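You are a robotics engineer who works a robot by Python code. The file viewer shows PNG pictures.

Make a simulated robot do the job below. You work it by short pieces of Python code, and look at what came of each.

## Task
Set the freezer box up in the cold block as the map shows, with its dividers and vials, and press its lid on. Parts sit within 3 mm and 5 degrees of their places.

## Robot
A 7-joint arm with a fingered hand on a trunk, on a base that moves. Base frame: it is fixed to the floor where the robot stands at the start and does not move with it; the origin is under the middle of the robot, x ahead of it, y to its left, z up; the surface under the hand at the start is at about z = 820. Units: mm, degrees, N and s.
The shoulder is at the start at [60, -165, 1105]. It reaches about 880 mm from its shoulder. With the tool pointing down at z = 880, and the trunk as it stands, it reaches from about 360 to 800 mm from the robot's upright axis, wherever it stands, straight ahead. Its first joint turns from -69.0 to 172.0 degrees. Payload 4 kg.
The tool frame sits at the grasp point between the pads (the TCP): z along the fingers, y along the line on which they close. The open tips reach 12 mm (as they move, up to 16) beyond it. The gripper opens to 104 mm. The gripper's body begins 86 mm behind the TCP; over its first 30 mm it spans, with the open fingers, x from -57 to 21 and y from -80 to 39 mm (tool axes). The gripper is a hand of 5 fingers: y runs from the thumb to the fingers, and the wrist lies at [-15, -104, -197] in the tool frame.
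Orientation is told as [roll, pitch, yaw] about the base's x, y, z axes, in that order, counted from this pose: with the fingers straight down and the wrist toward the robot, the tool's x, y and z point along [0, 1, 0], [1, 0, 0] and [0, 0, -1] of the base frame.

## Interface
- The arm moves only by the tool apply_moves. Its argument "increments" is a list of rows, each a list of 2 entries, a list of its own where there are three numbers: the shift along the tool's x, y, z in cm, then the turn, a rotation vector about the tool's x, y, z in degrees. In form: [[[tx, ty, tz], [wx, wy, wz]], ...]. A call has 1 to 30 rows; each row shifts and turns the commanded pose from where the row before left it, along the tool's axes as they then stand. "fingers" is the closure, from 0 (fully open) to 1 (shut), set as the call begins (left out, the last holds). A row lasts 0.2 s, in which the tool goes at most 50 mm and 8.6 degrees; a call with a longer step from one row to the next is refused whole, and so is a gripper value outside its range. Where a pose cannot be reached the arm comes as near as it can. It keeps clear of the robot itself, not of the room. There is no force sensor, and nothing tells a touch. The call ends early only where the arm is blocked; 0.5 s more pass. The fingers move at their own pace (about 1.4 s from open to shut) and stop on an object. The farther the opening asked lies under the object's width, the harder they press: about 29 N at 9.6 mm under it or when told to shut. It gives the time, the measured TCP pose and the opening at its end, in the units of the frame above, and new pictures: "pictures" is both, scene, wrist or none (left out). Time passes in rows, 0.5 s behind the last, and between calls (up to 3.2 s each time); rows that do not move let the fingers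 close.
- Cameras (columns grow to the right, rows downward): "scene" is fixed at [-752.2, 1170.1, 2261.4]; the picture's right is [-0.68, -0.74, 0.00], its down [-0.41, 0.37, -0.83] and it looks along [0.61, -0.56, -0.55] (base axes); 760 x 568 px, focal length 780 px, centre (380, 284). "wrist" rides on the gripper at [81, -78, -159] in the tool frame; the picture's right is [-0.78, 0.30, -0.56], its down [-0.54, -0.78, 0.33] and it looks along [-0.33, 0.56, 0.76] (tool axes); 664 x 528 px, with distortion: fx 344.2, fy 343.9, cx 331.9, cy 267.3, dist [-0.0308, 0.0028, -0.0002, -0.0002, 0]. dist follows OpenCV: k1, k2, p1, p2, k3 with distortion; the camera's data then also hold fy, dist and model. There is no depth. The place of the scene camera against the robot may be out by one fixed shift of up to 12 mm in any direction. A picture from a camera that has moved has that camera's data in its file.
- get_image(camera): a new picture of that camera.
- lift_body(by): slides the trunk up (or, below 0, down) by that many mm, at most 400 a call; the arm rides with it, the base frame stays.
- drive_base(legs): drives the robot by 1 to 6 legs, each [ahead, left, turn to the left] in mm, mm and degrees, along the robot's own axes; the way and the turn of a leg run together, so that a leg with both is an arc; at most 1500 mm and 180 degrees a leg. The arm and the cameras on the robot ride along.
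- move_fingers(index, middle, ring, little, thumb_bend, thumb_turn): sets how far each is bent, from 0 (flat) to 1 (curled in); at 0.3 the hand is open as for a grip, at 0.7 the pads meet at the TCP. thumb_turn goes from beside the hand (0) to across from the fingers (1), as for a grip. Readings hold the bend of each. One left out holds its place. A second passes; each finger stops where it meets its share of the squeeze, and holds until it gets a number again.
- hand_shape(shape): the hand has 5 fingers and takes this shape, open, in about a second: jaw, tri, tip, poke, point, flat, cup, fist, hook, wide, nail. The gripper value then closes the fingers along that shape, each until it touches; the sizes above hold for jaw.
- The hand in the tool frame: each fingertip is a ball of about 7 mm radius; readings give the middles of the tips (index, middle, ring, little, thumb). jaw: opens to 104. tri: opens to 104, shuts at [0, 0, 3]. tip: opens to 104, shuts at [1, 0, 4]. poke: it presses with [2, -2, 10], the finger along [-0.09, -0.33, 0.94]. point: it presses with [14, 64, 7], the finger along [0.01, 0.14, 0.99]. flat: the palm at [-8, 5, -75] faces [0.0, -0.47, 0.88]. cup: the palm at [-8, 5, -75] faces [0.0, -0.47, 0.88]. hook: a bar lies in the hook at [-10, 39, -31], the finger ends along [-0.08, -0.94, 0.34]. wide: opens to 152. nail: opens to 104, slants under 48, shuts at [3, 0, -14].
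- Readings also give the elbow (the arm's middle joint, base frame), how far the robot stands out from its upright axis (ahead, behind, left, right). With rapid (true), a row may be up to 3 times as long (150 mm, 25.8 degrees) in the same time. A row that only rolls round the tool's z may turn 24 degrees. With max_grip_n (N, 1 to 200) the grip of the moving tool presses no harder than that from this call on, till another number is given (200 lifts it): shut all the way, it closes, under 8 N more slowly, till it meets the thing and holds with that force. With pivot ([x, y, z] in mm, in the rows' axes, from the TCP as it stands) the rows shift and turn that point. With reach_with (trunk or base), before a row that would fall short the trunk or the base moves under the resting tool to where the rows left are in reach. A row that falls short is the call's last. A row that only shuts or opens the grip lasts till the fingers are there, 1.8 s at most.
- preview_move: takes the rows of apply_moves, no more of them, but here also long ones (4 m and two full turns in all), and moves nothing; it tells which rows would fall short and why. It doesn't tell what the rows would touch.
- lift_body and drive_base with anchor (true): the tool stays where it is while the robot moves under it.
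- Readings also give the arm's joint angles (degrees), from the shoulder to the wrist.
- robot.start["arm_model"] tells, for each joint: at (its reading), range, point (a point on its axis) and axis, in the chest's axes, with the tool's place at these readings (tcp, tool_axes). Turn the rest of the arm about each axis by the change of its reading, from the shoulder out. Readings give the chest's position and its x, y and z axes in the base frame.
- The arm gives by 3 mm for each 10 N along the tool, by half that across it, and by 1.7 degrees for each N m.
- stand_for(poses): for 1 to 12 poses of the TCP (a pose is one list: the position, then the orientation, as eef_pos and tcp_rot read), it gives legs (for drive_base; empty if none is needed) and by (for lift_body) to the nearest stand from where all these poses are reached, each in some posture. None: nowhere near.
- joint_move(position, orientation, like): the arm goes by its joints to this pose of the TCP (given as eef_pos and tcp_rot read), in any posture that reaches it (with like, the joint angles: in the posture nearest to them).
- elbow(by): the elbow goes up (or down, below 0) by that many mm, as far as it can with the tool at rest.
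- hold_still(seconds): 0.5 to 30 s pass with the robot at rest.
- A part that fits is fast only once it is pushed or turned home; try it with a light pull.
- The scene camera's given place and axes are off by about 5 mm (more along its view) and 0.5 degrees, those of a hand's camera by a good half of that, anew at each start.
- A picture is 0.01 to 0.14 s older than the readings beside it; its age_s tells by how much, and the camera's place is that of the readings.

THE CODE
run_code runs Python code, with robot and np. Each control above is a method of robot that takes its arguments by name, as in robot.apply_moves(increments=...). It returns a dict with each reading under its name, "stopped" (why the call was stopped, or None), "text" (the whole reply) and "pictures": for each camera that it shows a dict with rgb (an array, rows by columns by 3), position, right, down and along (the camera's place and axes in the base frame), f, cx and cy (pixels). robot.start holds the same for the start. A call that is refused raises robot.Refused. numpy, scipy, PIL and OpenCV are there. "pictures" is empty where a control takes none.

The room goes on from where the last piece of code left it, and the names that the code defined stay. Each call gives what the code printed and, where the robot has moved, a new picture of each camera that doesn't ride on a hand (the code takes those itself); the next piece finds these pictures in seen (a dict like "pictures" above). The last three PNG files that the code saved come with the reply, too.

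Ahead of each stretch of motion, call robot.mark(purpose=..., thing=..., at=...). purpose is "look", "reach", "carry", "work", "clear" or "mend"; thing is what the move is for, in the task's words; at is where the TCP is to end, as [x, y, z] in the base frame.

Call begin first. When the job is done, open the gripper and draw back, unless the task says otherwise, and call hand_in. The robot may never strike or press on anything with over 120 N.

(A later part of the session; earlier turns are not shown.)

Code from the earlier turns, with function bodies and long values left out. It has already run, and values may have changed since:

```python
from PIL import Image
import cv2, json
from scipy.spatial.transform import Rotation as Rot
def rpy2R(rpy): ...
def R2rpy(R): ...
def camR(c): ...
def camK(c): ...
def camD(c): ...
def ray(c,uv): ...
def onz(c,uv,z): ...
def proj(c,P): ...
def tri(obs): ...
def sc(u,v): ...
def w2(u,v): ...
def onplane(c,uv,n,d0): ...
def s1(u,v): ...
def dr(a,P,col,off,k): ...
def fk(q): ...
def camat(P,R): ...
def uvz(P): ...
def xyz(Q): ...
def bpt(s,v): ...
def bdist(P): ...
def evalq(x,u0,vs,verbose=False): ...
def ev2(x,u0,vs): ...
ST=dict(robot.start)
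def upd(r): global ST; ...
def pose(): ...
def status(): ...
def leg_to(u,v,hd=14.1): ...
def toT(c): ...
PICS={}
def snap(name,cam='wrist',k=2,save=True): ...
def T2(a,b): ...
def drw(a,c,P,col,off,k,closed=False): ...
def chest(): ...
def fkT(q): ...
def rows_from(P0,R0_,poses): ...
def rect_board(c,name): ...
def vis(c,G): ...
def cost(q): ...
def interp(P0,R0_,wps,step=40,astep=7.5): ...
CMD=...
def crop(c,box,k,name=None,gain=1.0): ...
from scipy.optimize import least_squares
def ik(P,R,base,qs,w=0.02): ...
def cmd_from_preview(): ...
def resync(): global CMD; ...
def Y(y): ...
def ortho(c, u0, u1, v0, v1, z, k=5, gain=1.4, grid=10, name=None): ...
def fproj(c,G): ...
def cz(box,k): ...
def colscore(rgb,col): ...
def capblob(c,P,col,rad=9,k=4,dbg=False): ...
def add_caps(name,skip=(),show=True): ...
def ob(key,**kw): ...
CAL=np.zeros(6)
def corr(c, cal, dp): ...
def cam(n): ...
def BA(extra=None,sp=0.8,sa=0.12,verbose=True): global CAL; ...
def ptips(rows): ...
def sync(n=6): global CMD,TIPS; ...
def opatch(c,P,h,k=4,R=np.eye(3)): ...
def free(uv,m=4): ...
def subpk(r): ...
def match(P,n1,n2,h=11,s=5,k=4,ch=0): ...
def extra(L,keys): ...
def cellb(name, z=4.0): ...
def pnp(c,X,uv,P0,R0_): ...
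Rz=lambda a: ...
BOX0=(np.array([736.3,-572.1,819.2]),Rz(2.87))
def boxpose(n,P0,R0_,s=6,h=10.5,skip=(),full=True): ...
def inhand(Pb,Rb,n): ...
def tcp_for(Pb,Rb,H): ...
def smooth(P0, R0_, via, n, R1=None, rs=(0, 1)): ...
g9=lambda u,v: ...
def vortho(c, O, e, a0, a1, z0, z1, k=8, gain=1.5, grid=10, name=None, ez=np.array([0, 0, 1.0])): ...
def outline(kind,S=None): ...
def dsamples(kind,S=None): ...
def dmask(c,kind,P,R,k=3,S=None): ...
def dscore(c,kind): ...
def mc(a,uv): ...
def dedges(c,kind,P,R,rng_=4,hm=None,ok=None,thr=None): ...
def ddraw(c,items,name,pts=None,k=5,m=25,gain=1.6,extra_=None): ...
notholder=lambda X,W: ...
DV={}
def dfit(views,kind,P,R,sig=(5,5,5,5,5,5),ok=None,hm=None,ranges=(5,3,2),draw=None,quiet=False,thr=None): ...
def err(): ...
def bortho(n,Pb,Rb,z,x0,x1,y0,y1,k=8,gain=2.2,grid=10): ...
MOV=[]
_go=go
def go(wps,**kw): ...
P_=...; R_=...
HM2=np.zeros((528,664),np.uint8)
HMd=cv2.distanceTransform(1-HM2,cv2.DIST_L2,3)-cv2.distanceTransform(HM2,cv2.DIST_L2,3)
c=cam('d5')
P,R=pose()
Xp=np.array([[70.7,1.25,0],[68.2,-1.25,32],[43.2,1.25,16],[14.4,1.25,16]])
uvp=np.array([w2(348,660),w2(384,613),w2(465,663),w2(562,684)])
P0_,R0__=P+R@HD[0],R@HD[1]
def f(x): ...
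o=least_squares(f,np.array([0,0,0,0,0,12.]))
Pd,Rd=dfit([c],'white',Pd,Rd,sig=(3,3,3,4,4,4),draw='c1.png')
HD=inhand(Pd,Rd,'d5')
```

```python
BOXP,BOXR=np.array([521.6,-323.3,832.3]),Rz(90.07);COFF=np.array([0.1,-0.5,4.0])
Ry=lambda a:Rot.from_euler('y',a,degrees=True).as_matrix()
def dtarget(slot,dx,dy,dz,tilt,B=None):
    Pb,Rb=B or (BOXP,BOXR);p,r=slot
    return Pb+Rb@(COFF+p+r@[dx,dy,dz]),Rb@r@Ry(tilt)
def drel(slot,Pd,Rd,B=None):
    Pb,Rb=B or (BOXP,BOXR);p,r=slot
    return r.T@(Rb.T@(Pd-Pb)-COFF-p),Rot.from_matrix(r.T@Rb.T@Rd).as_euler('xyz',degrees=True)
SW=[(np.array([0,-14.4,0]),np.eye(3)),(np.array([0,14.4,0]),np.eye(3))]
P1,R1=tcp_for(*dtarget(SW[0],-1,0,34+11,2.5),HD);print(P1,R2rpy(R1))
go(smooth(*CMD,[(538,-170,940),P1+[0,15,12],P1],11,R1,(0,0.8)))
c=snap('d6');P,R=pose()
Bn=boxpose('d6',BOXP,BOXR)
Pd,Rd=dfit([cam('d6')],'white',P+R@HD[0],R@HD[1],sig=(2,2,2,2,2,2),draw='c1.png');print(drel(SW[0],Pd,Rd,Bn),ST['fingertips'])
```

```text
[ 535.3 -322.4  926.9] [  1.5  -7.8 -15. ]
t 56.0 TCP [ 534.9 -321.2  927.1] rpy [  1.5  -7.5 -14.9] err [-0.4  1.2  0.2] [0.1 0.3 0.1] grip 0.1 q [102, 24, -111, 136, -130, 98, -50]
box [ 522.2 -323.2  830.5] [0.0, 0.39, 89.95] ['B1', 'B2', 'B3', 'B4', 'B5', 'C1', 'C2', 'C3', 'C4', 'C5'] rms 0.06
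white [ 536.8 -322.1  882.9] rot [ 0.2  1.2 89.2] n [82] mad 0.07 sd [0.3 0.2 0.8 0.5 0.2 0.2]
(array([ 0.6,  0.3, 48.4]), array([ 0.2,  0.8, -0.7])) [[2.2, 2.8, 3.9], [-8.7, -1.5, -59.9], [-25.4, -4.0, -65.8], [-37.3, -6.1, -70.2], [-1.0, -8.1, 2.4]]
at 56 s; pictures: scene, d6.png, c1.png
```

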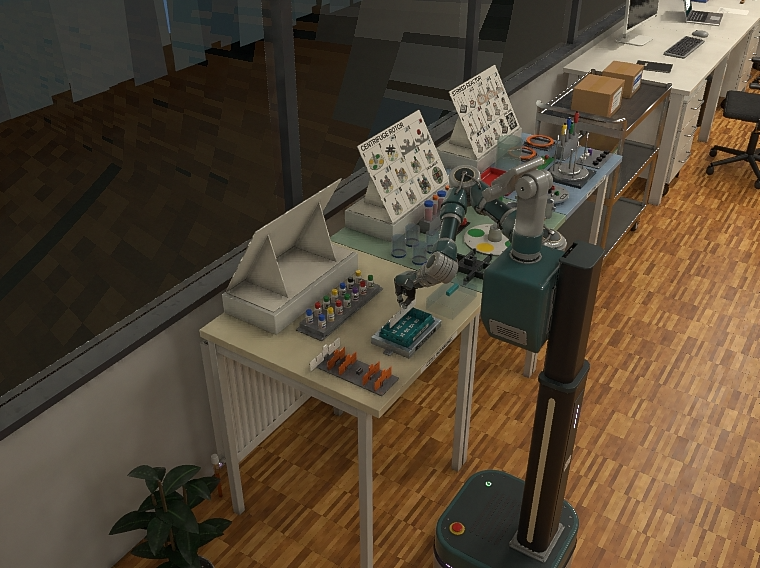

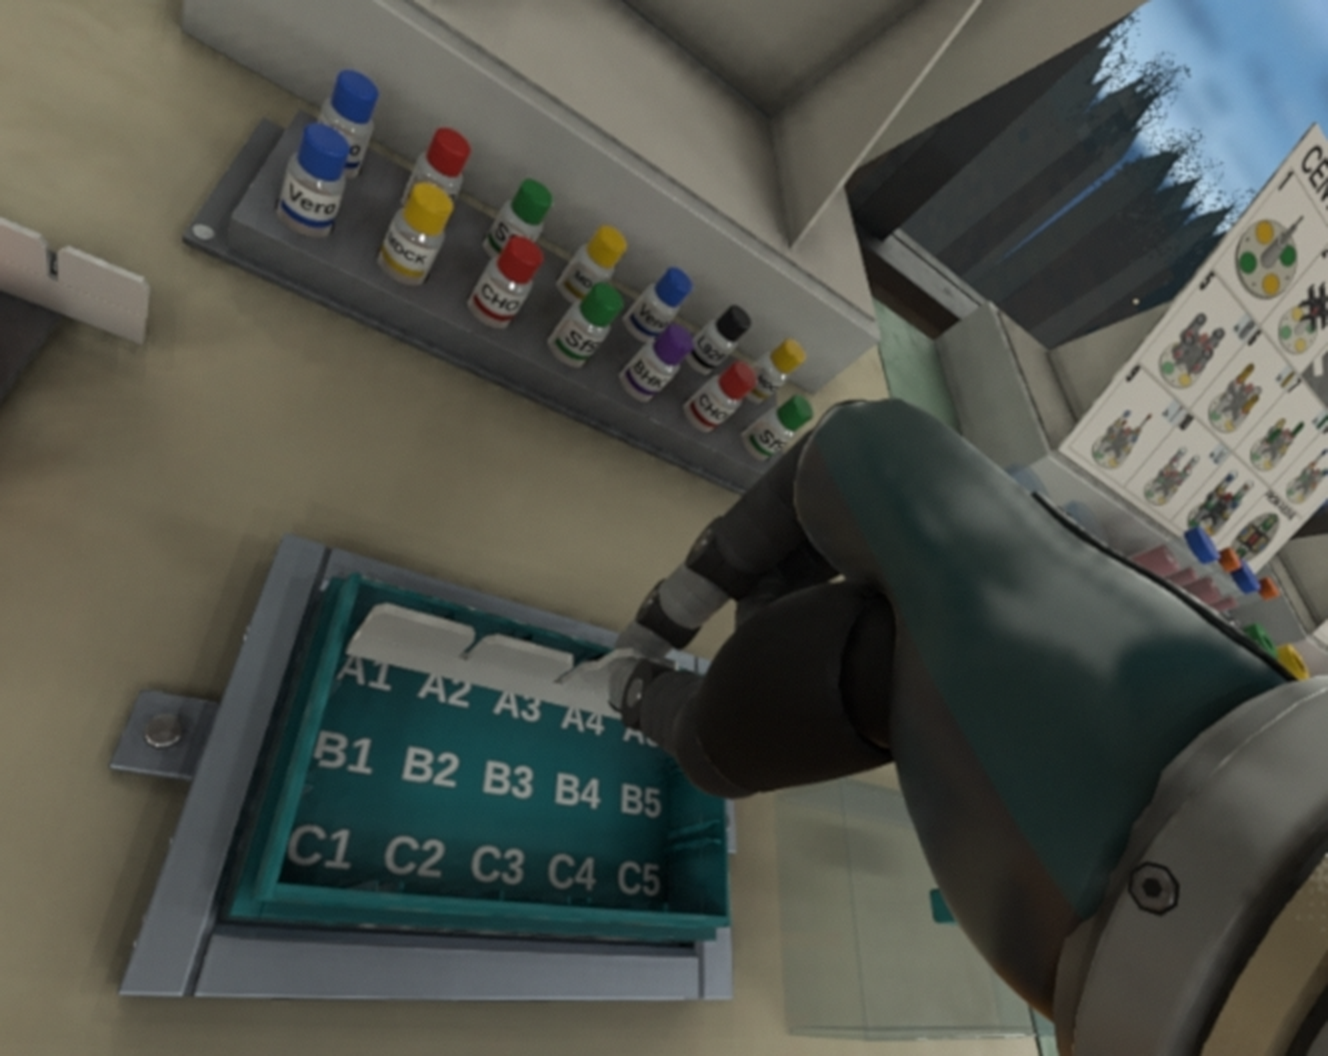

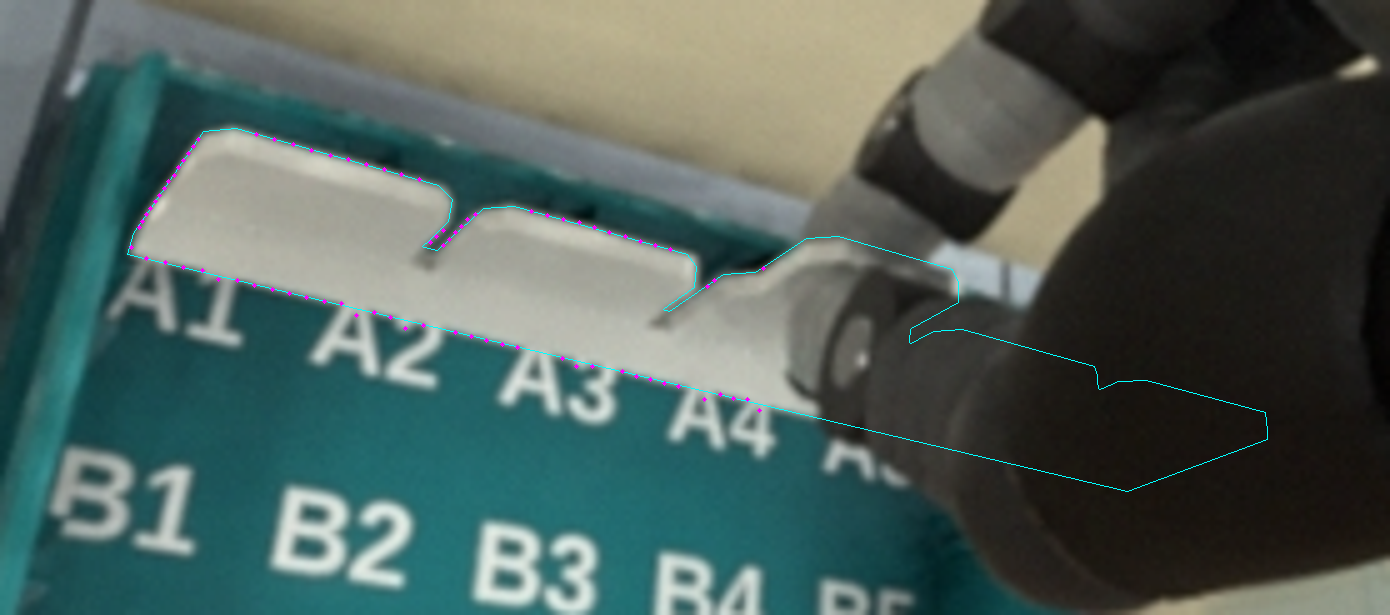

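```python
def labelobs(n,Pb,Rb,s=5,h=10.5,skip=(),thr=0.88):
    c=cam(n);c1=cam('b1');X=[];UV=[];nm=[]
    for rn in 'ABC':
        for ci in '12345':
            if rn+ci in skip: continue
            x=cellb(rn+ci);t,_=opatch(c1,BOX0[0]+BOX0[1]@x,h,4,BOX0[1]);im,u2=opatch(c,Pb+Rb@x,h+s,4,Rb)
            if not free(u2[s*4:-s*4,s*4:-s*4],-3): continue
            cr=slice(14,-14);pk,v=subpk(cv2.matchTemplate(im[:,cr,0].copy(),t[:,cr,0].copy(),cv2.TM_CCOEFF_NORMED))
            if v<thr: continue
            d=pk/4-s;X.append(x);UV.append(fproj(c,Pb+Rb@(x+np.r_[d,0]))[0]);nm.append(rn+ci)
    return np.array(X),np.array(UV),nm
def boxfit(n,quiet=False,skip=()):
    # the box as this picture sees it, with a prior that it is level and near its last place
    Pb,Rb=BOXP,BOXR;c=cam(n);x=np.zeros(6)
    for it in range(2):
        X,UV,nm=labelobs(n,Pb,Rb,skip=skip)
        if not nm: print('no labels');return BOXP,BOXR
        pz=lambda x:(BOXP+x[:3],Rot.from_rotvec(np.radians(x[3:])).as_matrix()@BOXR)
        o=least_squares(lambda x:np.r_[((fproj(c,X@pz(x)[1].T+pz(x)[0])-UV)/0.15).ravel(),x/[2,2,1.0,.15,.15,.5]],x);x=o.x;Pb,Rb=pz(x)
    if not quiet: print('box',Pb,np.round(Rot.from_matrix(Rb).as_euler('xyz',degrees=True),2).tolist(),''.join(nm),'rms',round(np.sqrt(np.mean(o.fun[:-6]**2))*.15,2))
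    return Pb,Rb
def camhand(n):
    # the tool pose that goes with this picture's camera pose
    c=cam(n);Rc=camR(c).T;R=Rc@CRm;return c['position']-R@CPm,R
ns=[n for n in PICS if n[0]!='s']
CPm=np.mean([PICS[n]['pose'][1].T@(corr(PICS[n],CAL,np.zeros(6))['position']-PICS[n]['pose'][0]) for n in ns],0)
CRm=Rot.from_matrix([camR(corr(PICS[n],CAL,np.zeros(6)))@PICS[n]['pose'][1] for n in ns]).mean().as_matrix();print(CPm)
def inh(Pd,Rd,n): P,R=camhand(n);return R.T@(Pd-P),R.T@Rd
def look_div(n,kind,slot,H,sig=(1.5,1.5,1.5,1.5,1.5,1.5),draw=None,ok=None,skip=(),ranges=(4,2,2)):
    P,R=camhand(n);Bn=boxfit(n,skip=skip)
    Pd,Rd=dfit([cam(n)],kind,P+R@H[0],R@H[1],sig=sig,draw=draw,ok=ok,ranges=ranges);rel=drel(slot,Pd,Rd,Bn);Hn=inh(Pd,Rd,n)
    print('rel',rel[0],rel[1],'in hand',Hn[0],'moved',np.degrees(Rot.from_matrix(H[1].T@Hn[1]).as_rotvec()))
    return Pd,Rd,Bn,Hn
def rel_move(Pd,Rd,Pt,Rt,n):
    # the commanded pose that takes the held thing from (Pd,Rd), as seen in picture n, to (Pt,Rt)
    P,R=camhand(n);dR=Rt@Rd.T;Pn=Pt+dR@(P-Pd)
    return CMD[0]+(Pn-P),dR@CMD[1]
HD=inh(Pd,Rd,'d6')
Pd,Rd,Bn,HD=look_div('d6','white',SW[0],HD)
go([rel_move(Pd,Rd,*dtarget(SW[0],-1.5,0,34,2.6,Bn),'d6')+(5,)])
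snap('d7',save=False);Pd,Rd,Bn,HD=look_div('d7','white',SW[0],HD,draw='c1.png')
crop(PICS['d7'],(150,265,270,385),9,'c2.png',2.0);
```

```text
[  80.2  -77.7 -158.2]
box [ 522.1 -323.   831. ] [0.0, 0.09, 90.0] B1B2B3B4B5C1C2C3C4C5 rms 0.07
white [ 536.7 -322.1  882.9] rot [ 0.2  1.2 89.2] n [78] mad 0.08 sd [0.3 0.2 0.8 0.5 0.2 0.2]
rel [ 0.7  0.2 48. ] [ 0.2  1.1 -0.8] in hand [-1.  -5.7 43.1] moved [-0.  0. -0.]
t 57.0 TCP [ 536.4 -323.   912.5] rpy [  0.1  -8.4 -14. ] err [ 1.   0.5 -0.4] [ 0. -0.  0.] grip 0.1 q [101, 22, -114, 135, -132, 98, -50]
box [ 522.3 -322.5  831.3] [-0.01, 0.12, 90.11] B1B2B3B4B5C1C2C3C4 rms 0.07
white [ 538.1 -323.7  868.2] rot [-0.3  2.7 89.7] n [83] mad 0.1 sd [0.3 0.2 0.7 0.5 0.2 0.3]
rel [-1.4 -0.8 32.8] [-0.3  2.6 -0.4] in hand [-0.8 -5.8 42.8] moved [-0.   0.1 -0.3]
at 57 s; pictures: scene, c1.png, c2.png
```

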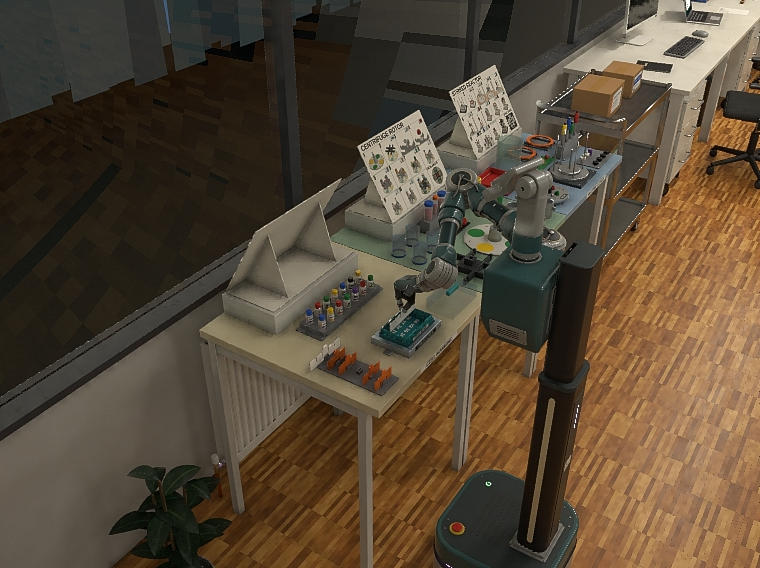

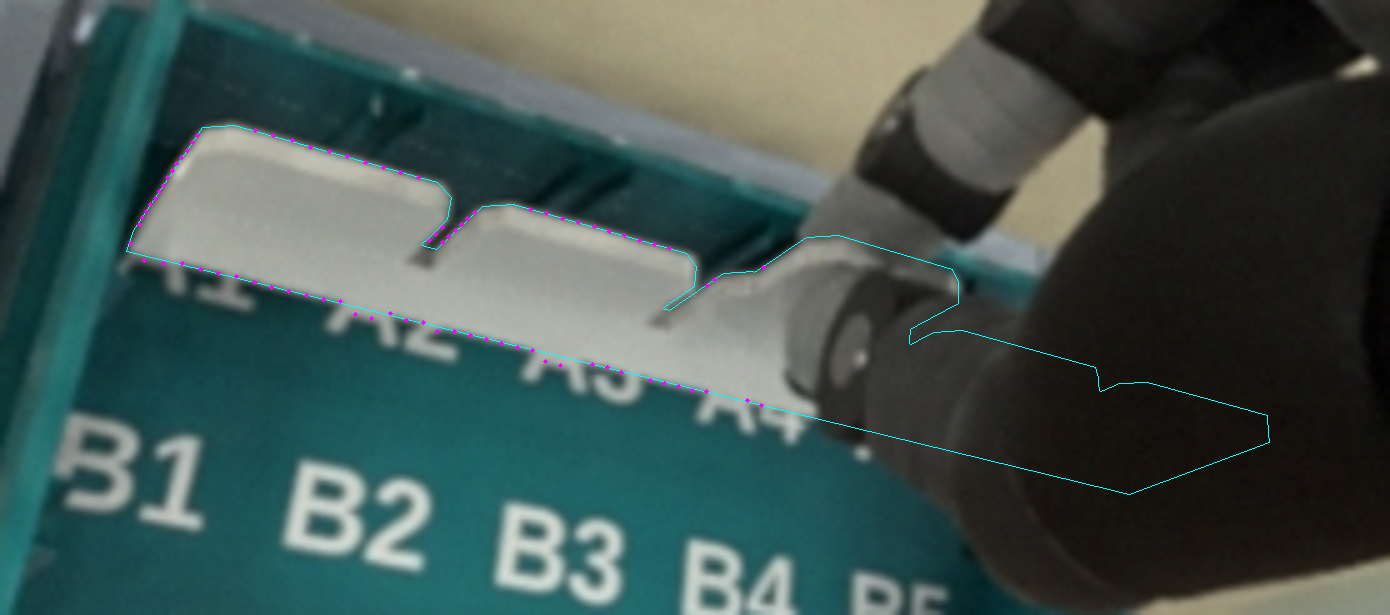

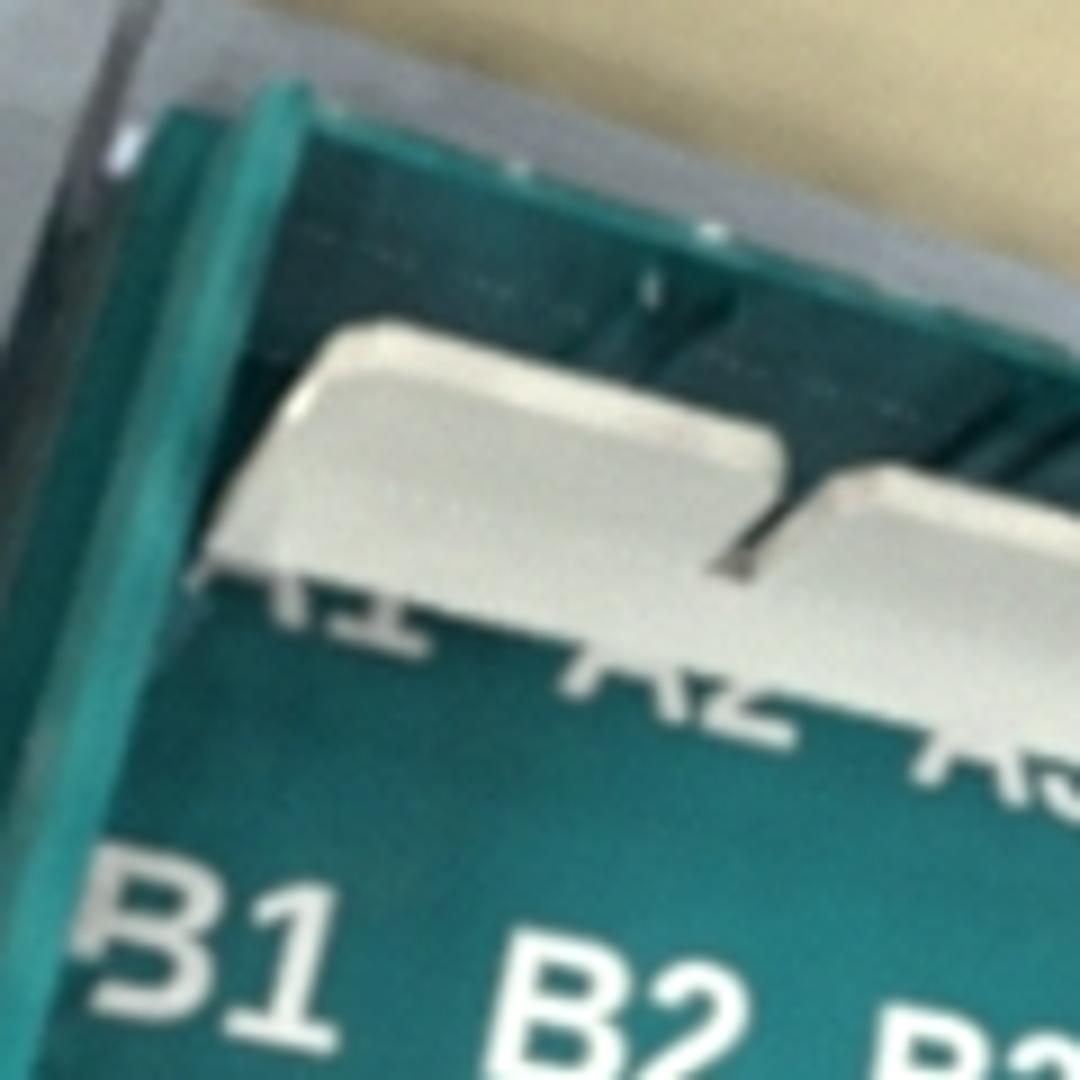

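```python
def rm(n,slot,Pd,Rd,Bn,*a,step=5): return rel_move(Pd,Rd,*dtarget(slot,*a,Bn),n)+(step,)
w=lambda *a,**k:rm('d7',SW[0],Pd,Rd,Bn,*a,**k)
go([w(0.7,0,32.8,2.6),w(0.7,0,31,1.2),w(0.5,0,28,0),w(0.3,0,21,0,step=4)])
snap('d8',save=False);Pd,Rd,Bn,HD=look_div('d8','white',SW[0],HD,draw='c1.png',ok=lambda X,W:X[:,0]<69,ranges=(6,4,2,2))
```

```text
t 58.5 TCP [ 534.6 -324.8  898.8] rpy [  2.5  -7.4 -14.2] err [-0.2 -1.1 -2.2] [ 0.   0.1 -0.3] grip 0.1 q [99, 24, -115, 136, -136, 96, -49]
box [ 522.1 -324.4  832. ] [0.02, 0.02, 89.87] B1B2B3B4C1C2C3C4 rms 0.04
white [ 536.6 -324.5  857.6] rot [-0.6  0.  90. ] n [67] mad 0.05 sd [0.4 0.7 1.1 1.  0.3 0.4]
rel [-0.2  0.4 21.6] [-0.6  0.   0.1] in hand [-0.5 -5.6 42.4] moved [-0.6  0.   0.1]
at 58 s; pictures: scene, c1.png
```

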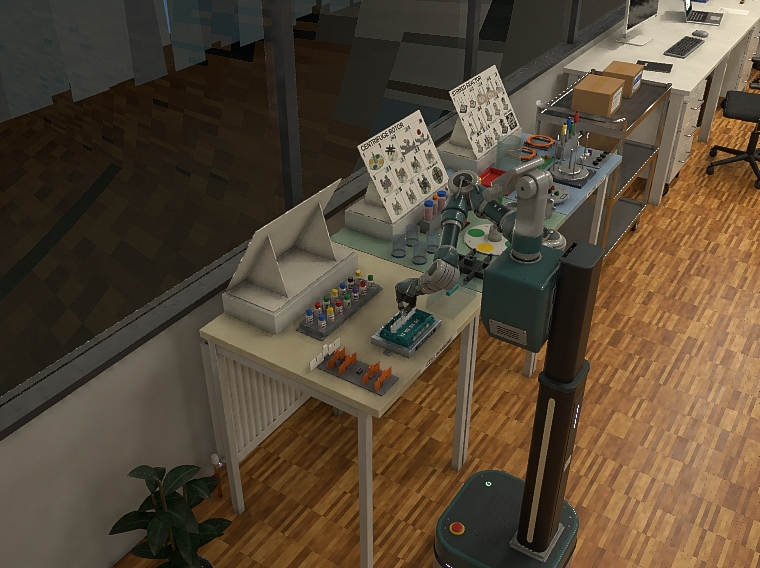

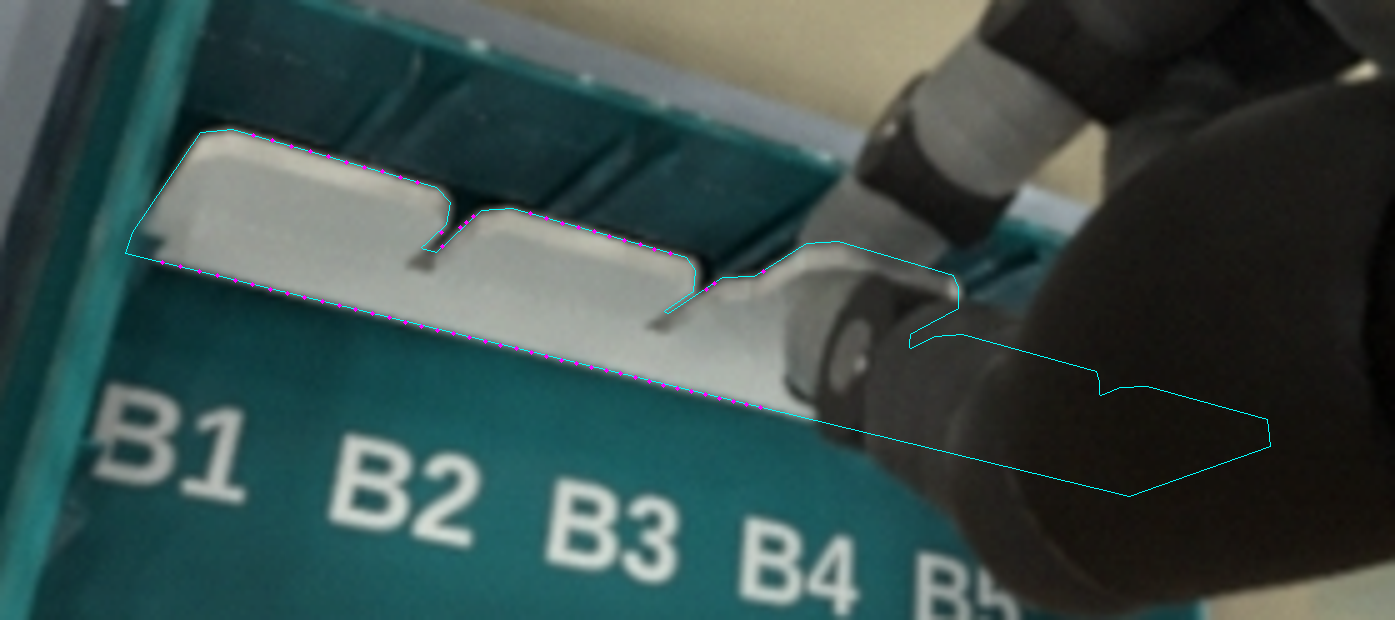

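```python
w=lambda *a,**k:rm('d8',SW[0],Pd,Rd,Bn,*a,**k)
go([w(0.3,0,4,0,step=7),w(0.3,0,-1.0,0,step=3)])
snap('d9',save=False);Pd,Rd,Bn,HD=look_div('d9','white',SW[0],HD,draw='c1.png',ok=lambda X,W:X[:,0]<66,ranges=(6,4,2,2))
```

```text
t 59.9 TCP [ 535.4 -324.3  879.2] rpy [  2.4  -7.  -14. ] err [-0.2 -1.   0.7] [-0.  -0.1  0.1] grip 0.1 q [97, 24, -117, 134, -139, 95, -48]
box [ 520.2 -323.7  831.5] [0.03, 0.01, 89.71] B2B3C1C2C3C4 rms 0.04
white [ 535.  -323.6  836. ] rot [ 0.1 -0.2 89.9] n [68] mad 0.07 sd [0.4 0.7 1.1 1.  0.3 0.4]
rel [0.1 0.1 0.5] [ 0.1 -0.2  0.1] in hand [-0.2 -5.9 42.4] moved [ 0.2 -0.5 -0.2]
at 60 s; pictures: scene, c1.png
```

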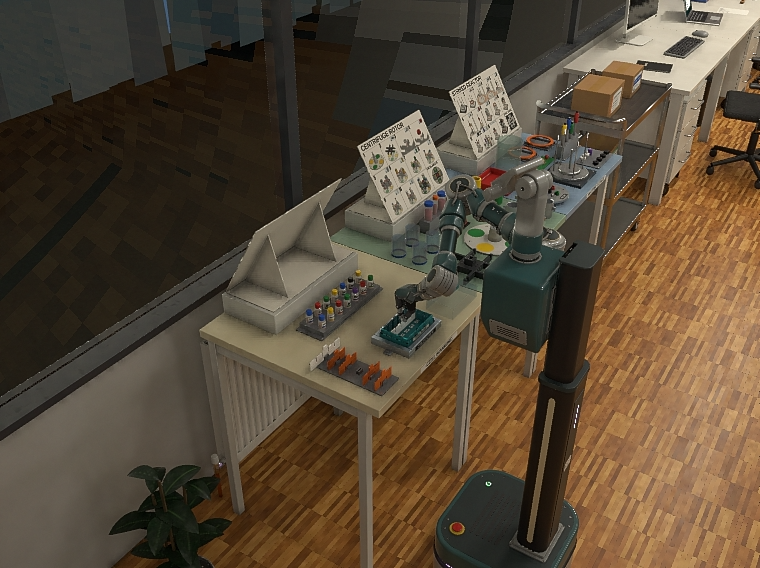

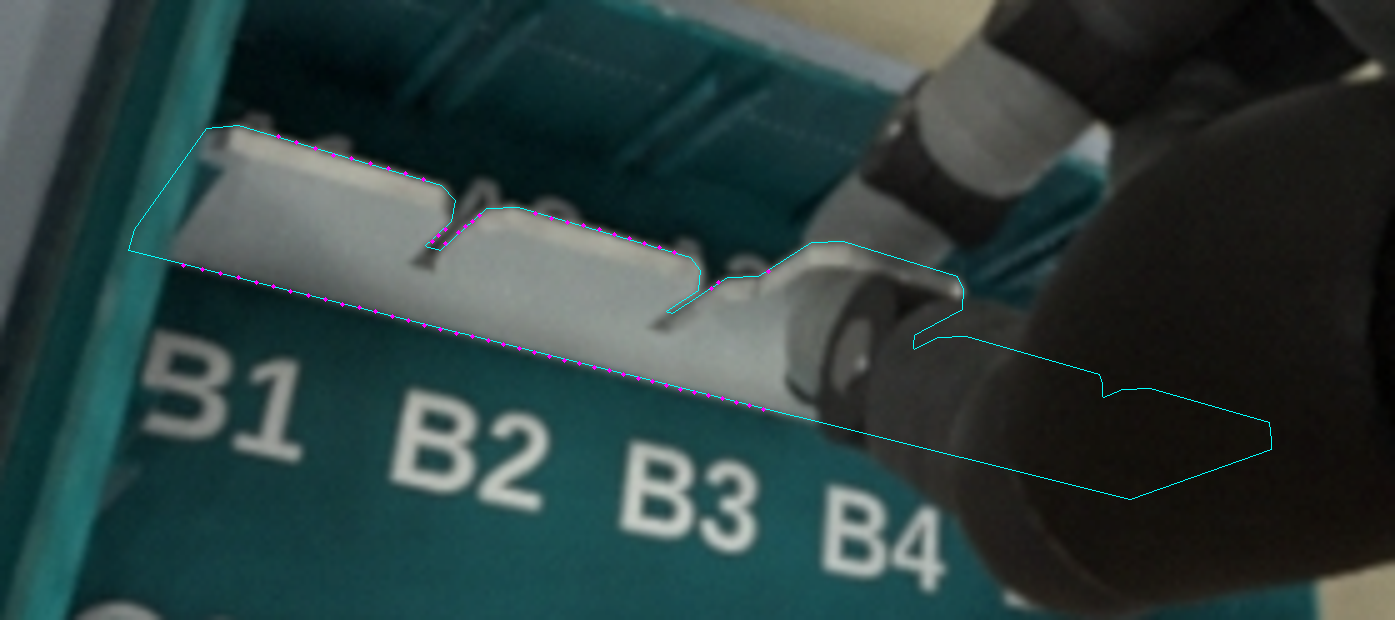

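```python
HW=(np.array([-0.7,-5.7,42.7]),HD[1].copy())
print(HW[1].T@(np.array([0.6,-2.6,3.1])-HW[0]))
robot.mark(purpose='clear',thing='white divider',at=xyz(CMD[0]+[0,0,30]).tolist())
go([(CMD[0]+[0,0,28],CMD[1],14)],fingers=0.84,pre=2)
snap('d10',save=False);Bn=boxfit('d10');BOXP=np.r_[Bn[0][:2],831.6];BOXR=Rz(Rot.from_matrix(Bn[1]).as_euler('xyz',degrees=True)[2])
Pd,Rd=dfit([cam('d10')],'white',*dtarget(SW[0],0,0,0,0,Bn),sig=(1,1,2,1,1,1),ok=lambda X,W:X[:,0]<66,draw='c1.png');print(drel(SW[0],Pd,Rd,Bn))
Pg,Rg=tcp_for(np.array([655.8,-91,824.8]),Rz(90),HW);print(Pg,R2rpy(Rg))
robot.mark(purpose='reach',thing='white divider',at=xyz(Pg).tolist())
go(smooth(*CMD,[(590,-215,925),Pg+[-3,-8,36],Pg+[0,0,20]],10,Rg))
snap('d11',save=False);Pd,Rd=dfit([cam('d11')],'white',*DV[0][1:],sig=(3,3,1,.3,.3,1),ok=notholder,draw='c2.png');print(inh(Pd,Rd,'d11')[0])
```

```text
[ 0.2  1.8 39.7]
t 61.9 TCP [ 535.9 -324.5  907.2] rpy [  2.4  -7.  -14. ] err [ 0.3 -1.3  0.7] [-0.  -0.1  0.1] grip 18.2 q [100, 25, -114, 136, -134, 96, -50]
box [ 519.2 -323.2  831.7] [0.02, 0.03, 89.89] B1B2B3B4C1C2C3C4 rms 0.04
white [ 534.5 -323.   836.7] rot [ 0.1  0.  90. ] n [79] mad 0.07 sd [0.4 0.5 1.2 0.8 0.2 0.3]
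(array([ 0.1, -0.4,  1. ]), array([ 0. , -0. ,  0.1]))
[655.9 -92.  867.9] [  2.2  -7.1 -13.8]
t 65.0 TCP [657.6 -90.1 888.8] rpy [  2.3  -7.  -14. ] err [1.6 1.9 0.9] [ 0.2  0.1 -0.1] grip 18.2 q [83, -10, -97, 80, -138, 93, -74]
white [656.9 -92.2 824.5] rot [-0.2 -0.3 90.2] n [73] mad 0.12 sd [0.2 0.2 0.7 0.3 0.2 0.2]
[-3.1 -8.6 63.9]
at 65 s; pictures: scene, c1.png, c2.png
```

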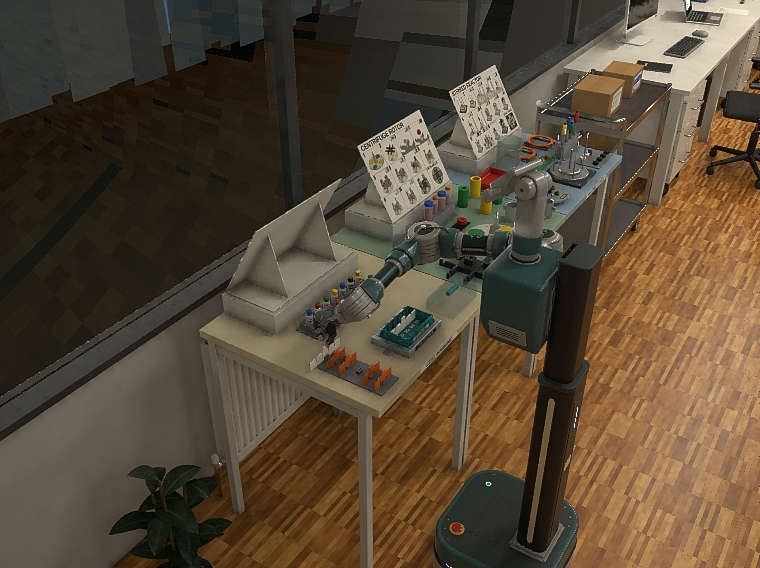

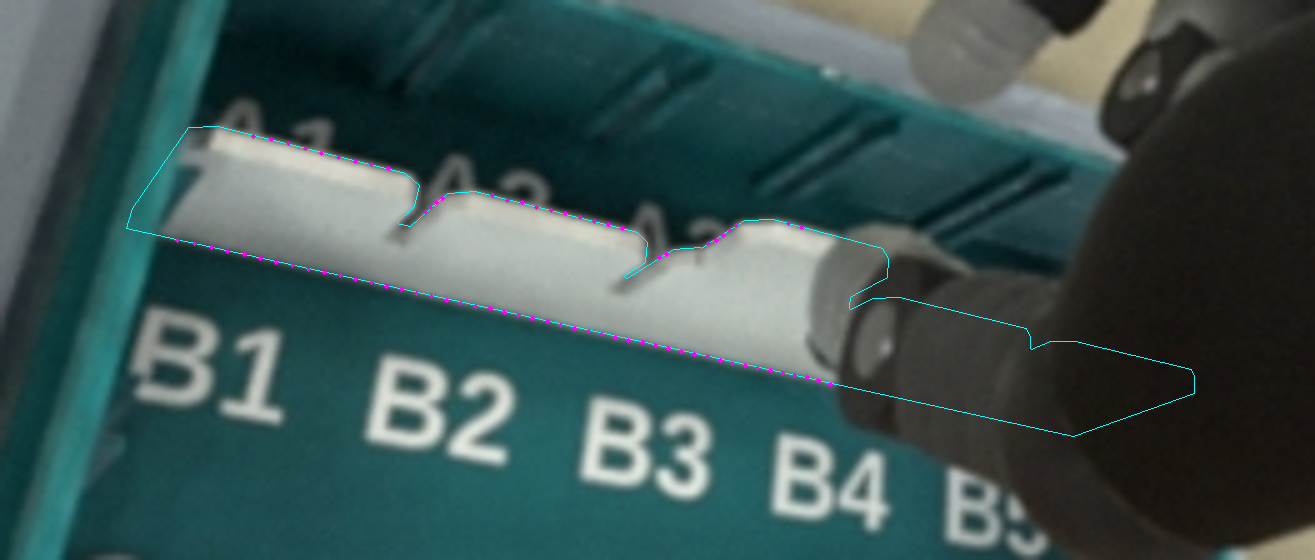

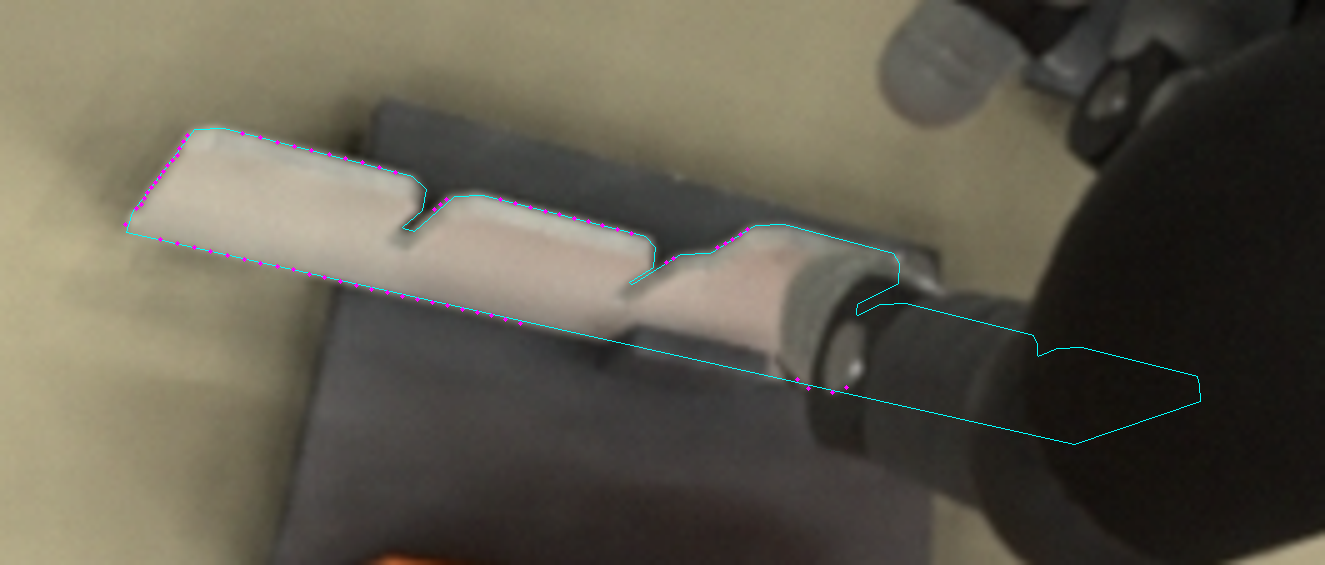

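```python
def to_hand(Pt,Rt,n,k=1.0):
    P,R=camhand(n);return CMD[0]+(Pt-P)*np.array([k,k,1]),Rt@R.T@CMD[1]
def grip_div(i,n,Pd,Rd,H,tag):
    kind=DV[i][0]
    Pt,Rt=tcp_for(Pd,Rz(Rot.from_matrix(Rd).as_euler('xyz',degrees=True)[2]),H)
    go([to_hand(Pt,Rt,n,0.7)+(8,)])
    snap(tag+'a',save=False);P_,R_=dfit([cam(tag+'a')],kind,Pd,Rd,sig=(3,3,1,.3,.3,1),ok=notholder);h=inh(P_,R_,tag+'a');print('in hand',h[0],'wanted',H[0])
    assert np.linalg.norm(h[0]-H[0])<3.5 and np.linalg.norm(P_-Pd)<3
    go([CMD],fingers=1.0,max_grip_n=20);print(np.array(ST['fingertips'])[[0,4]].tolist())
    return h
h=grip_div(0,'d11',Pd,Rd,HW,'d12')
robot.mark(purpose='carry',thing='white divider',at=xyz([507,-323,879]).tolist())
go([(CMD[0]+[0,0,14],CMD[1],7),(CMD[0]+[0,-3,56],CMD[1],21)]);print(np.array(ST['fingertips'])[[0,4]].tolist())
snap('d13',save=False);P,R=camhand('d13')
Pd,Rd=dfit([cam('d13')],'white',P+R@HW[0],R@HW[1],sig=(3,3,3,4,4,4),draw='c1.png',ranges=(8,5,3,2));HD=inh(Pd,Rd,'d13');print(HD[0],np.degrees(Rot.from_matrix(HW[1].T@HD[1]).as_rotvec()))
```

```text
t 66.1 TCP [656.3 -92.6 864.9] rpy [  2.1  -6.8 -13.5] err [ 0.9  0.3 -1.5] [ 0.2  0.4 -0.1] grip 18.2 q [79, -9, -96, 80, -143, 93, -75]
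white [656.8 -91.6 823.7] rot [-0.1 -0.1 90.1] n [69] mad 0.11 sd [0.3 0.2 0.6 0.3 0.2 0.2]
in hand [ 1.6 -4.9 41.2] wanted [-0.7 -5.7 42.7]
t 67.4 TCP [656.5 -92.6 865. ] rpy [  2.1  -6.8 -13.5] err [ 1.1  0.3 -1.4] [ 0.2  0.4 -0.1] grip 0.0 q [79, -9, -96, 80, -143, 93, -75]
[[1.9, 2.8, 4.5], [-0.3, -7.3, 2.1]]
t 68.8 TCP [656.3 -96.8 923. ] rpy [  2.2  -6.8 -13.5] err [ 0.8 -0.9  0.6] [ 0.3  0.3 -0.1] grip 0.0 q [84, -8, -92, 83, -139, 97, -77]
[[1.9, 2.8, 4.5], [-0.8, -7.1, 1.7]]
white [656.5 -94.  880.1] rot [-0.1 -1.  89.5] n [70] mad 0.07 sd [0.5 0.4 1.2 1.  0.3 0.4]
[ 1.6 -5.6 41.2] [-0.2 -0.9 -0.8]
at 69 s; pictures: scene, c1.png
```

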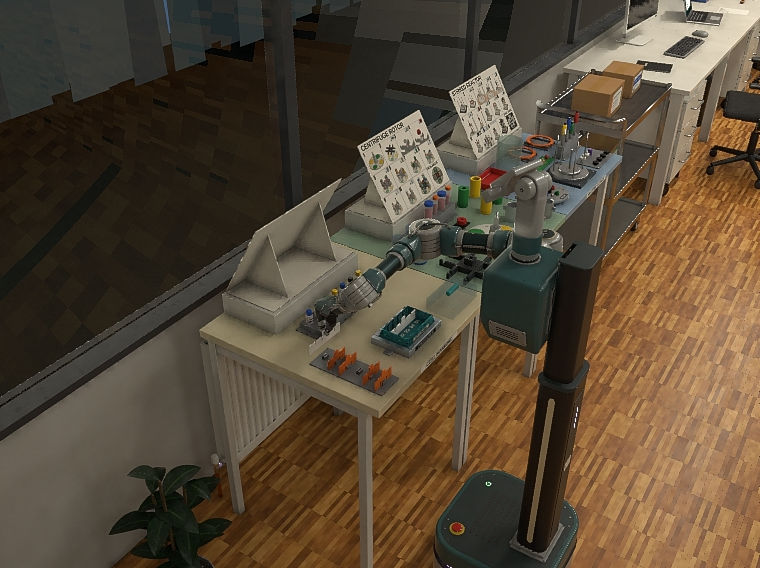

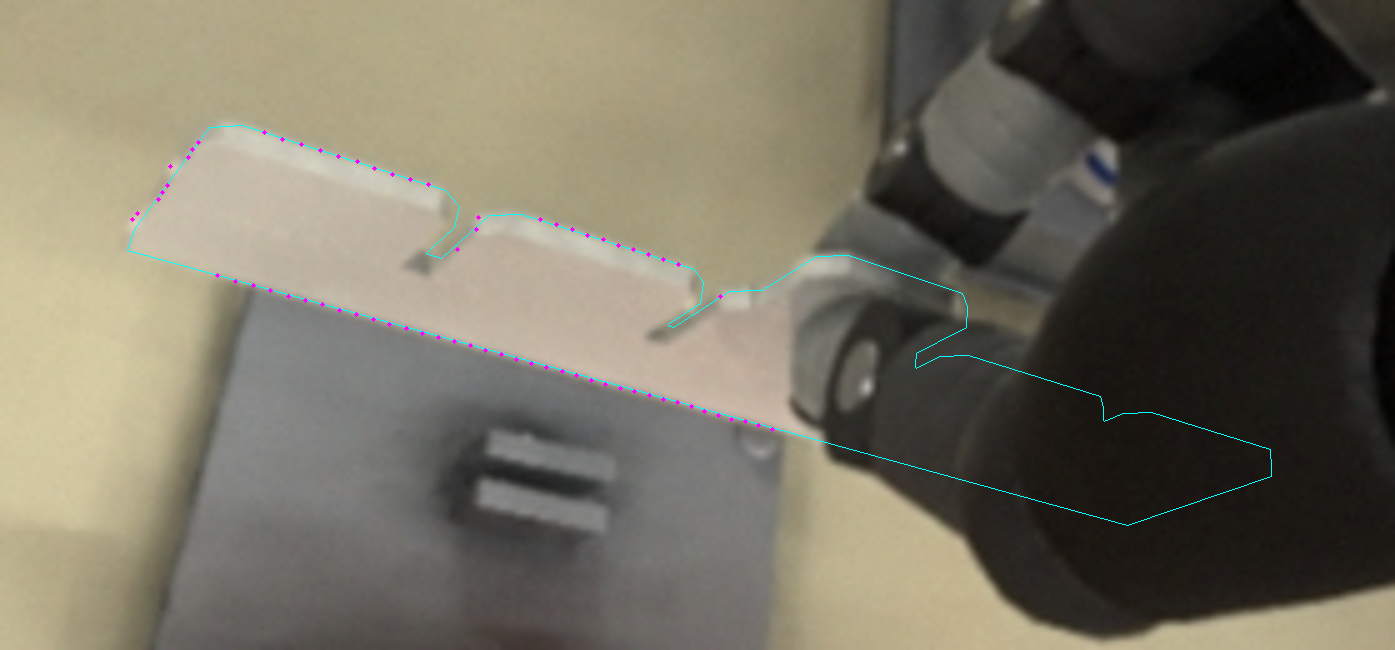

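```python
P1,R1=tcp_for(*dtarget(SW[1],-1.5,0,34+11,2.6),HD);print(P1,R2rpy(R1))
go(smooth(*CMD,[(580,-180,945),P1+[3,18,14],P1],11,R1,(0,0.8)))
snap('d14',save=False);Pd,Rd,Bn,HD=look_div('d14','white',SW[1],HD,draw='c1.png',ranges=(5,3,2,2))
```

```text
[ 505.2 -325.2  922.2] [ -1.3  -7.7 -12.7]
t 72.2 TCP [ 504.2 -323.2  922.2] rpy [ -1.3  -7.3 -12.8] err [-1.1  2.   0. ] [ 0.1  0.4 -0.1] grip 0.0 q [107, 19, -115, 140, -125, 98, -44]
box [ 519.  -322.   831.5] [-0.0, 0.0, 89.86] C2 rms 0.0
white [ 504.8 -322.8  879.9] rot [ 0.8  2.3 87.7] n [78] mad 0.12 sd [0.3 0.2 0.8 0.5 0.2 0.3]
rel [-0.9  0.3 44.4] [ 0.8  2.3 -2.2] in hand [ 2.5 -5.2 42.3] moved [ 0.6 -0.2 -2.1]
at 72 s; pictures: scene, c1.png
```

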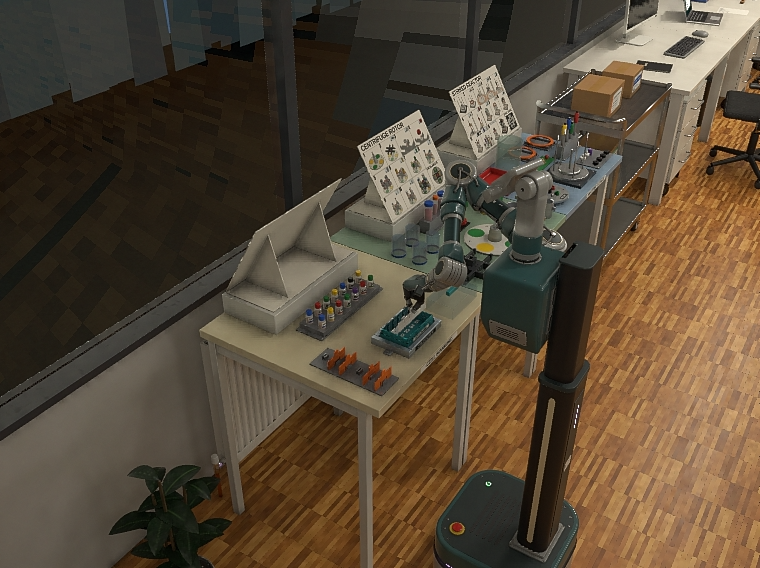

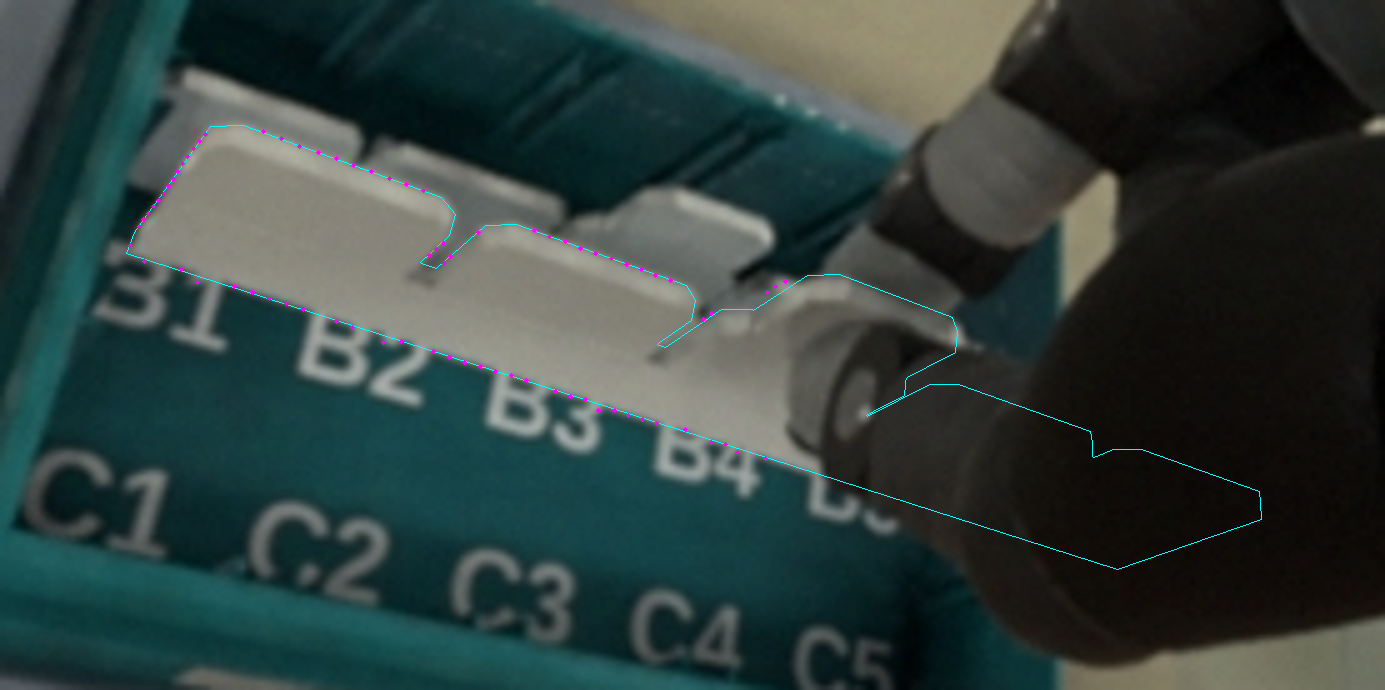

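```python
def labelobs(n,Pb,Rb,s=4,h=10.5,skip=(),thr=0.86):
    c=cam(n);c1=cam('b1');X=[];UV=[];nm=[]
    for rn in 'ABC':
        for ci in '12345':
            if rn+ci in skip: continue
            x=cellb(rn+ci);t,_=opatch(c1,BOX0[0]+BOX0[1]@x,h,4,BOX0[1]);im,u2=opatch(c,Pb+Rb@x,h+s,4,Rb)
            if not free(u2[s*4+6:-s*4-6,s*4+20:-s*4-20],-3): continue
            best=(0,None)
            for ra,rb in[((3,-3),(17,-17)),((3,-3),(17,-30)),((3,-3),(30,-17)),((3,-18),(17,-17))]:
                sl=(slice(*ra),slice(*rb),0);r=cv2.matchTemplate(im[sl].copy(),t[sl].copy(),cv2.TM_CCOEFF_NORMED);pk,v=subpk(r)
                if v>best[0]+0.03: best=(v,pk)
            if best[0]<thr: continue
            d=best[1]/4-s;X.append(x);UV.append(fproj(c,Pb+Rb@(x+np.r_[d,0]))[0]);nm.append(rn+ci)
    return np.array(X),np.array(UV),nm
Pd,Rd,Bn,HD=look_div('d14','white',SW[1],HD,ranges=(3,2,2));print(np.array(ST['fingertips'])[[0,4]].tolist())
for n in('d6','d7','d8','d9','d10'): boxfit(n)
Image.fromarray(ortho(cam('d14'),445,600,-440,-200,843.1,k=5,gain=1.6)).save('o1.png')
```

```text
box [ 519.2 -322.2  830.9] [0.05, 0.05, 89.93] B2B3B4C1C2C3C4C5 rms 0.08
white [ 504.9 -322.9  879.5] rot [ 0.9  2.3 87.6] n [79] mad 0.12 sd [0.3 0.2 0.8 0.5 0.2 0.3]
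rel [-0.9  0.4 44.6] [ 0.8  2.2 -2.3] in hand [ 2.5 -5.1 42.8] moved [ 0.1 -0.1 -0. ]
[[1.9, 2.8, 4.5], [2.0, -6.9, 1.4]]
box [ 522.1 -323.   830.7] [-0.02, 0.04, 90.0] A1A2A3A4B1B2B3B4B5C1C2C3C4C5 rms 0.05
box [ 522.4 -322.5  831.3] [0.01, 0.03, 90.12] B1B2B3B4B5C1C2C3C4C5 rms 0.04
box [ 522.1 -324.3  832.1] [0.04, 0.01, 89.87] B1B2B3B4C1C2C3C4C5 rms 0.05
box [ 520.2 -323.8  831.5] [0.05, 0.02, 89.7] B1B2B3B4C1C2C3C4C5 rms 0.05
box [ 519.2 -323.2  831.8] [0.03, 0.04, 89.87] B1B2B3B4C1C2C3C4C5 rms 0.03
at 72 s; pictures: o1.png
```

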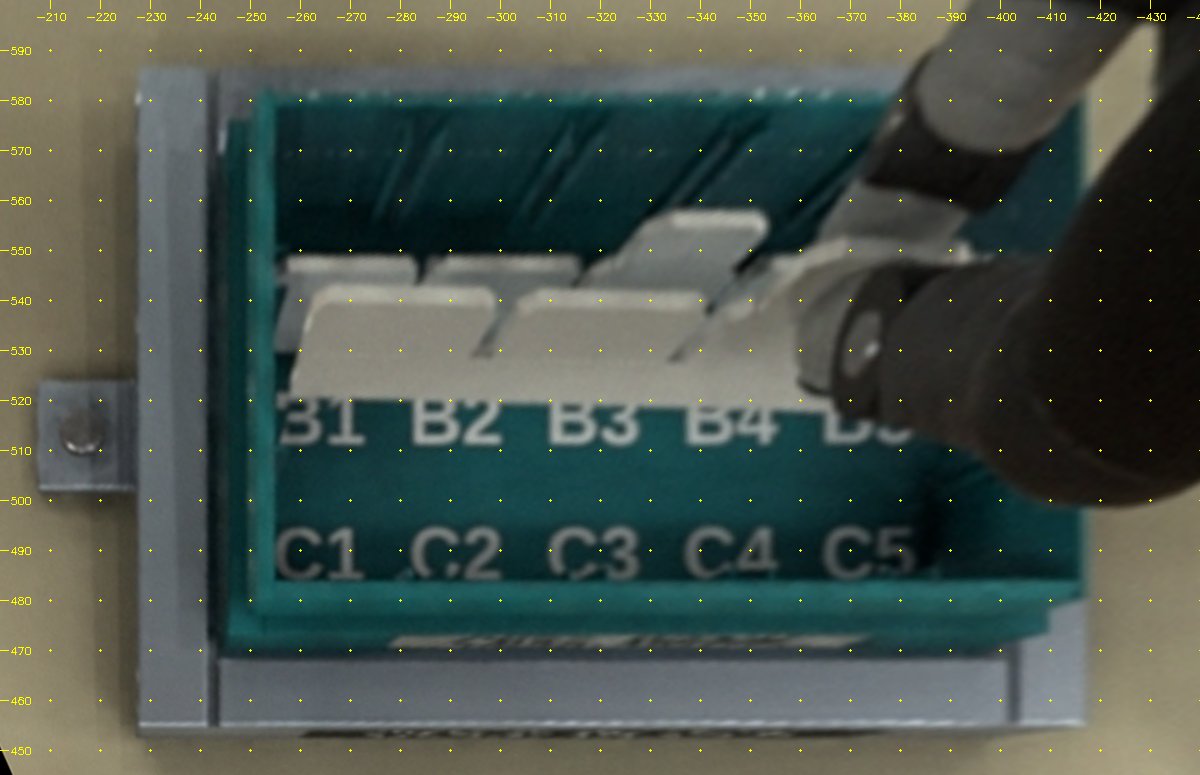

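```python
go([rm('d14',SW[1],Pd,Rd,Bn,-1.3,0,34,2.6)])
snap('d15',save=False);Pd,Rd,Bn,HD=look_div('d15','white',SW[1],HD,draw='c1.png',ranges=(5,3,2,2));print(np.array(ST['fingertips'])[[0,4]].tolist())
```

```text
t 73.1 TCP [ 504.6 -327.   913. ] rpy [ -1.7  -8.6 -10.4] err [-0.4 -1.6  1.5] [-0.2 -0.  -0.1] grip 0.0 q [106, 19, -118, 140, -130, 97, -45]
box [ 519.8 -323.3  831.6] [0.0, 0.01, 89.84] C1C2C5 rms 0.04
white [ 507.4 -326.8  867.8] rot [-0.1  3.5 89.5] n [87] mad 0.11 sd [0.4 0.2 0.8 0.5 0.2 0.3]
rel [-3.7 -1.5 32.2] [-0.1  3.5 -0.4] in hand [ 2.2 -4.8 43.8] moved [ 0.2  0.7 -0.4]
[[1.9, 2.8, 4.5], [2.0, -6.9, 1.4]]
at 73 s; pictures: scene, c1.png
```

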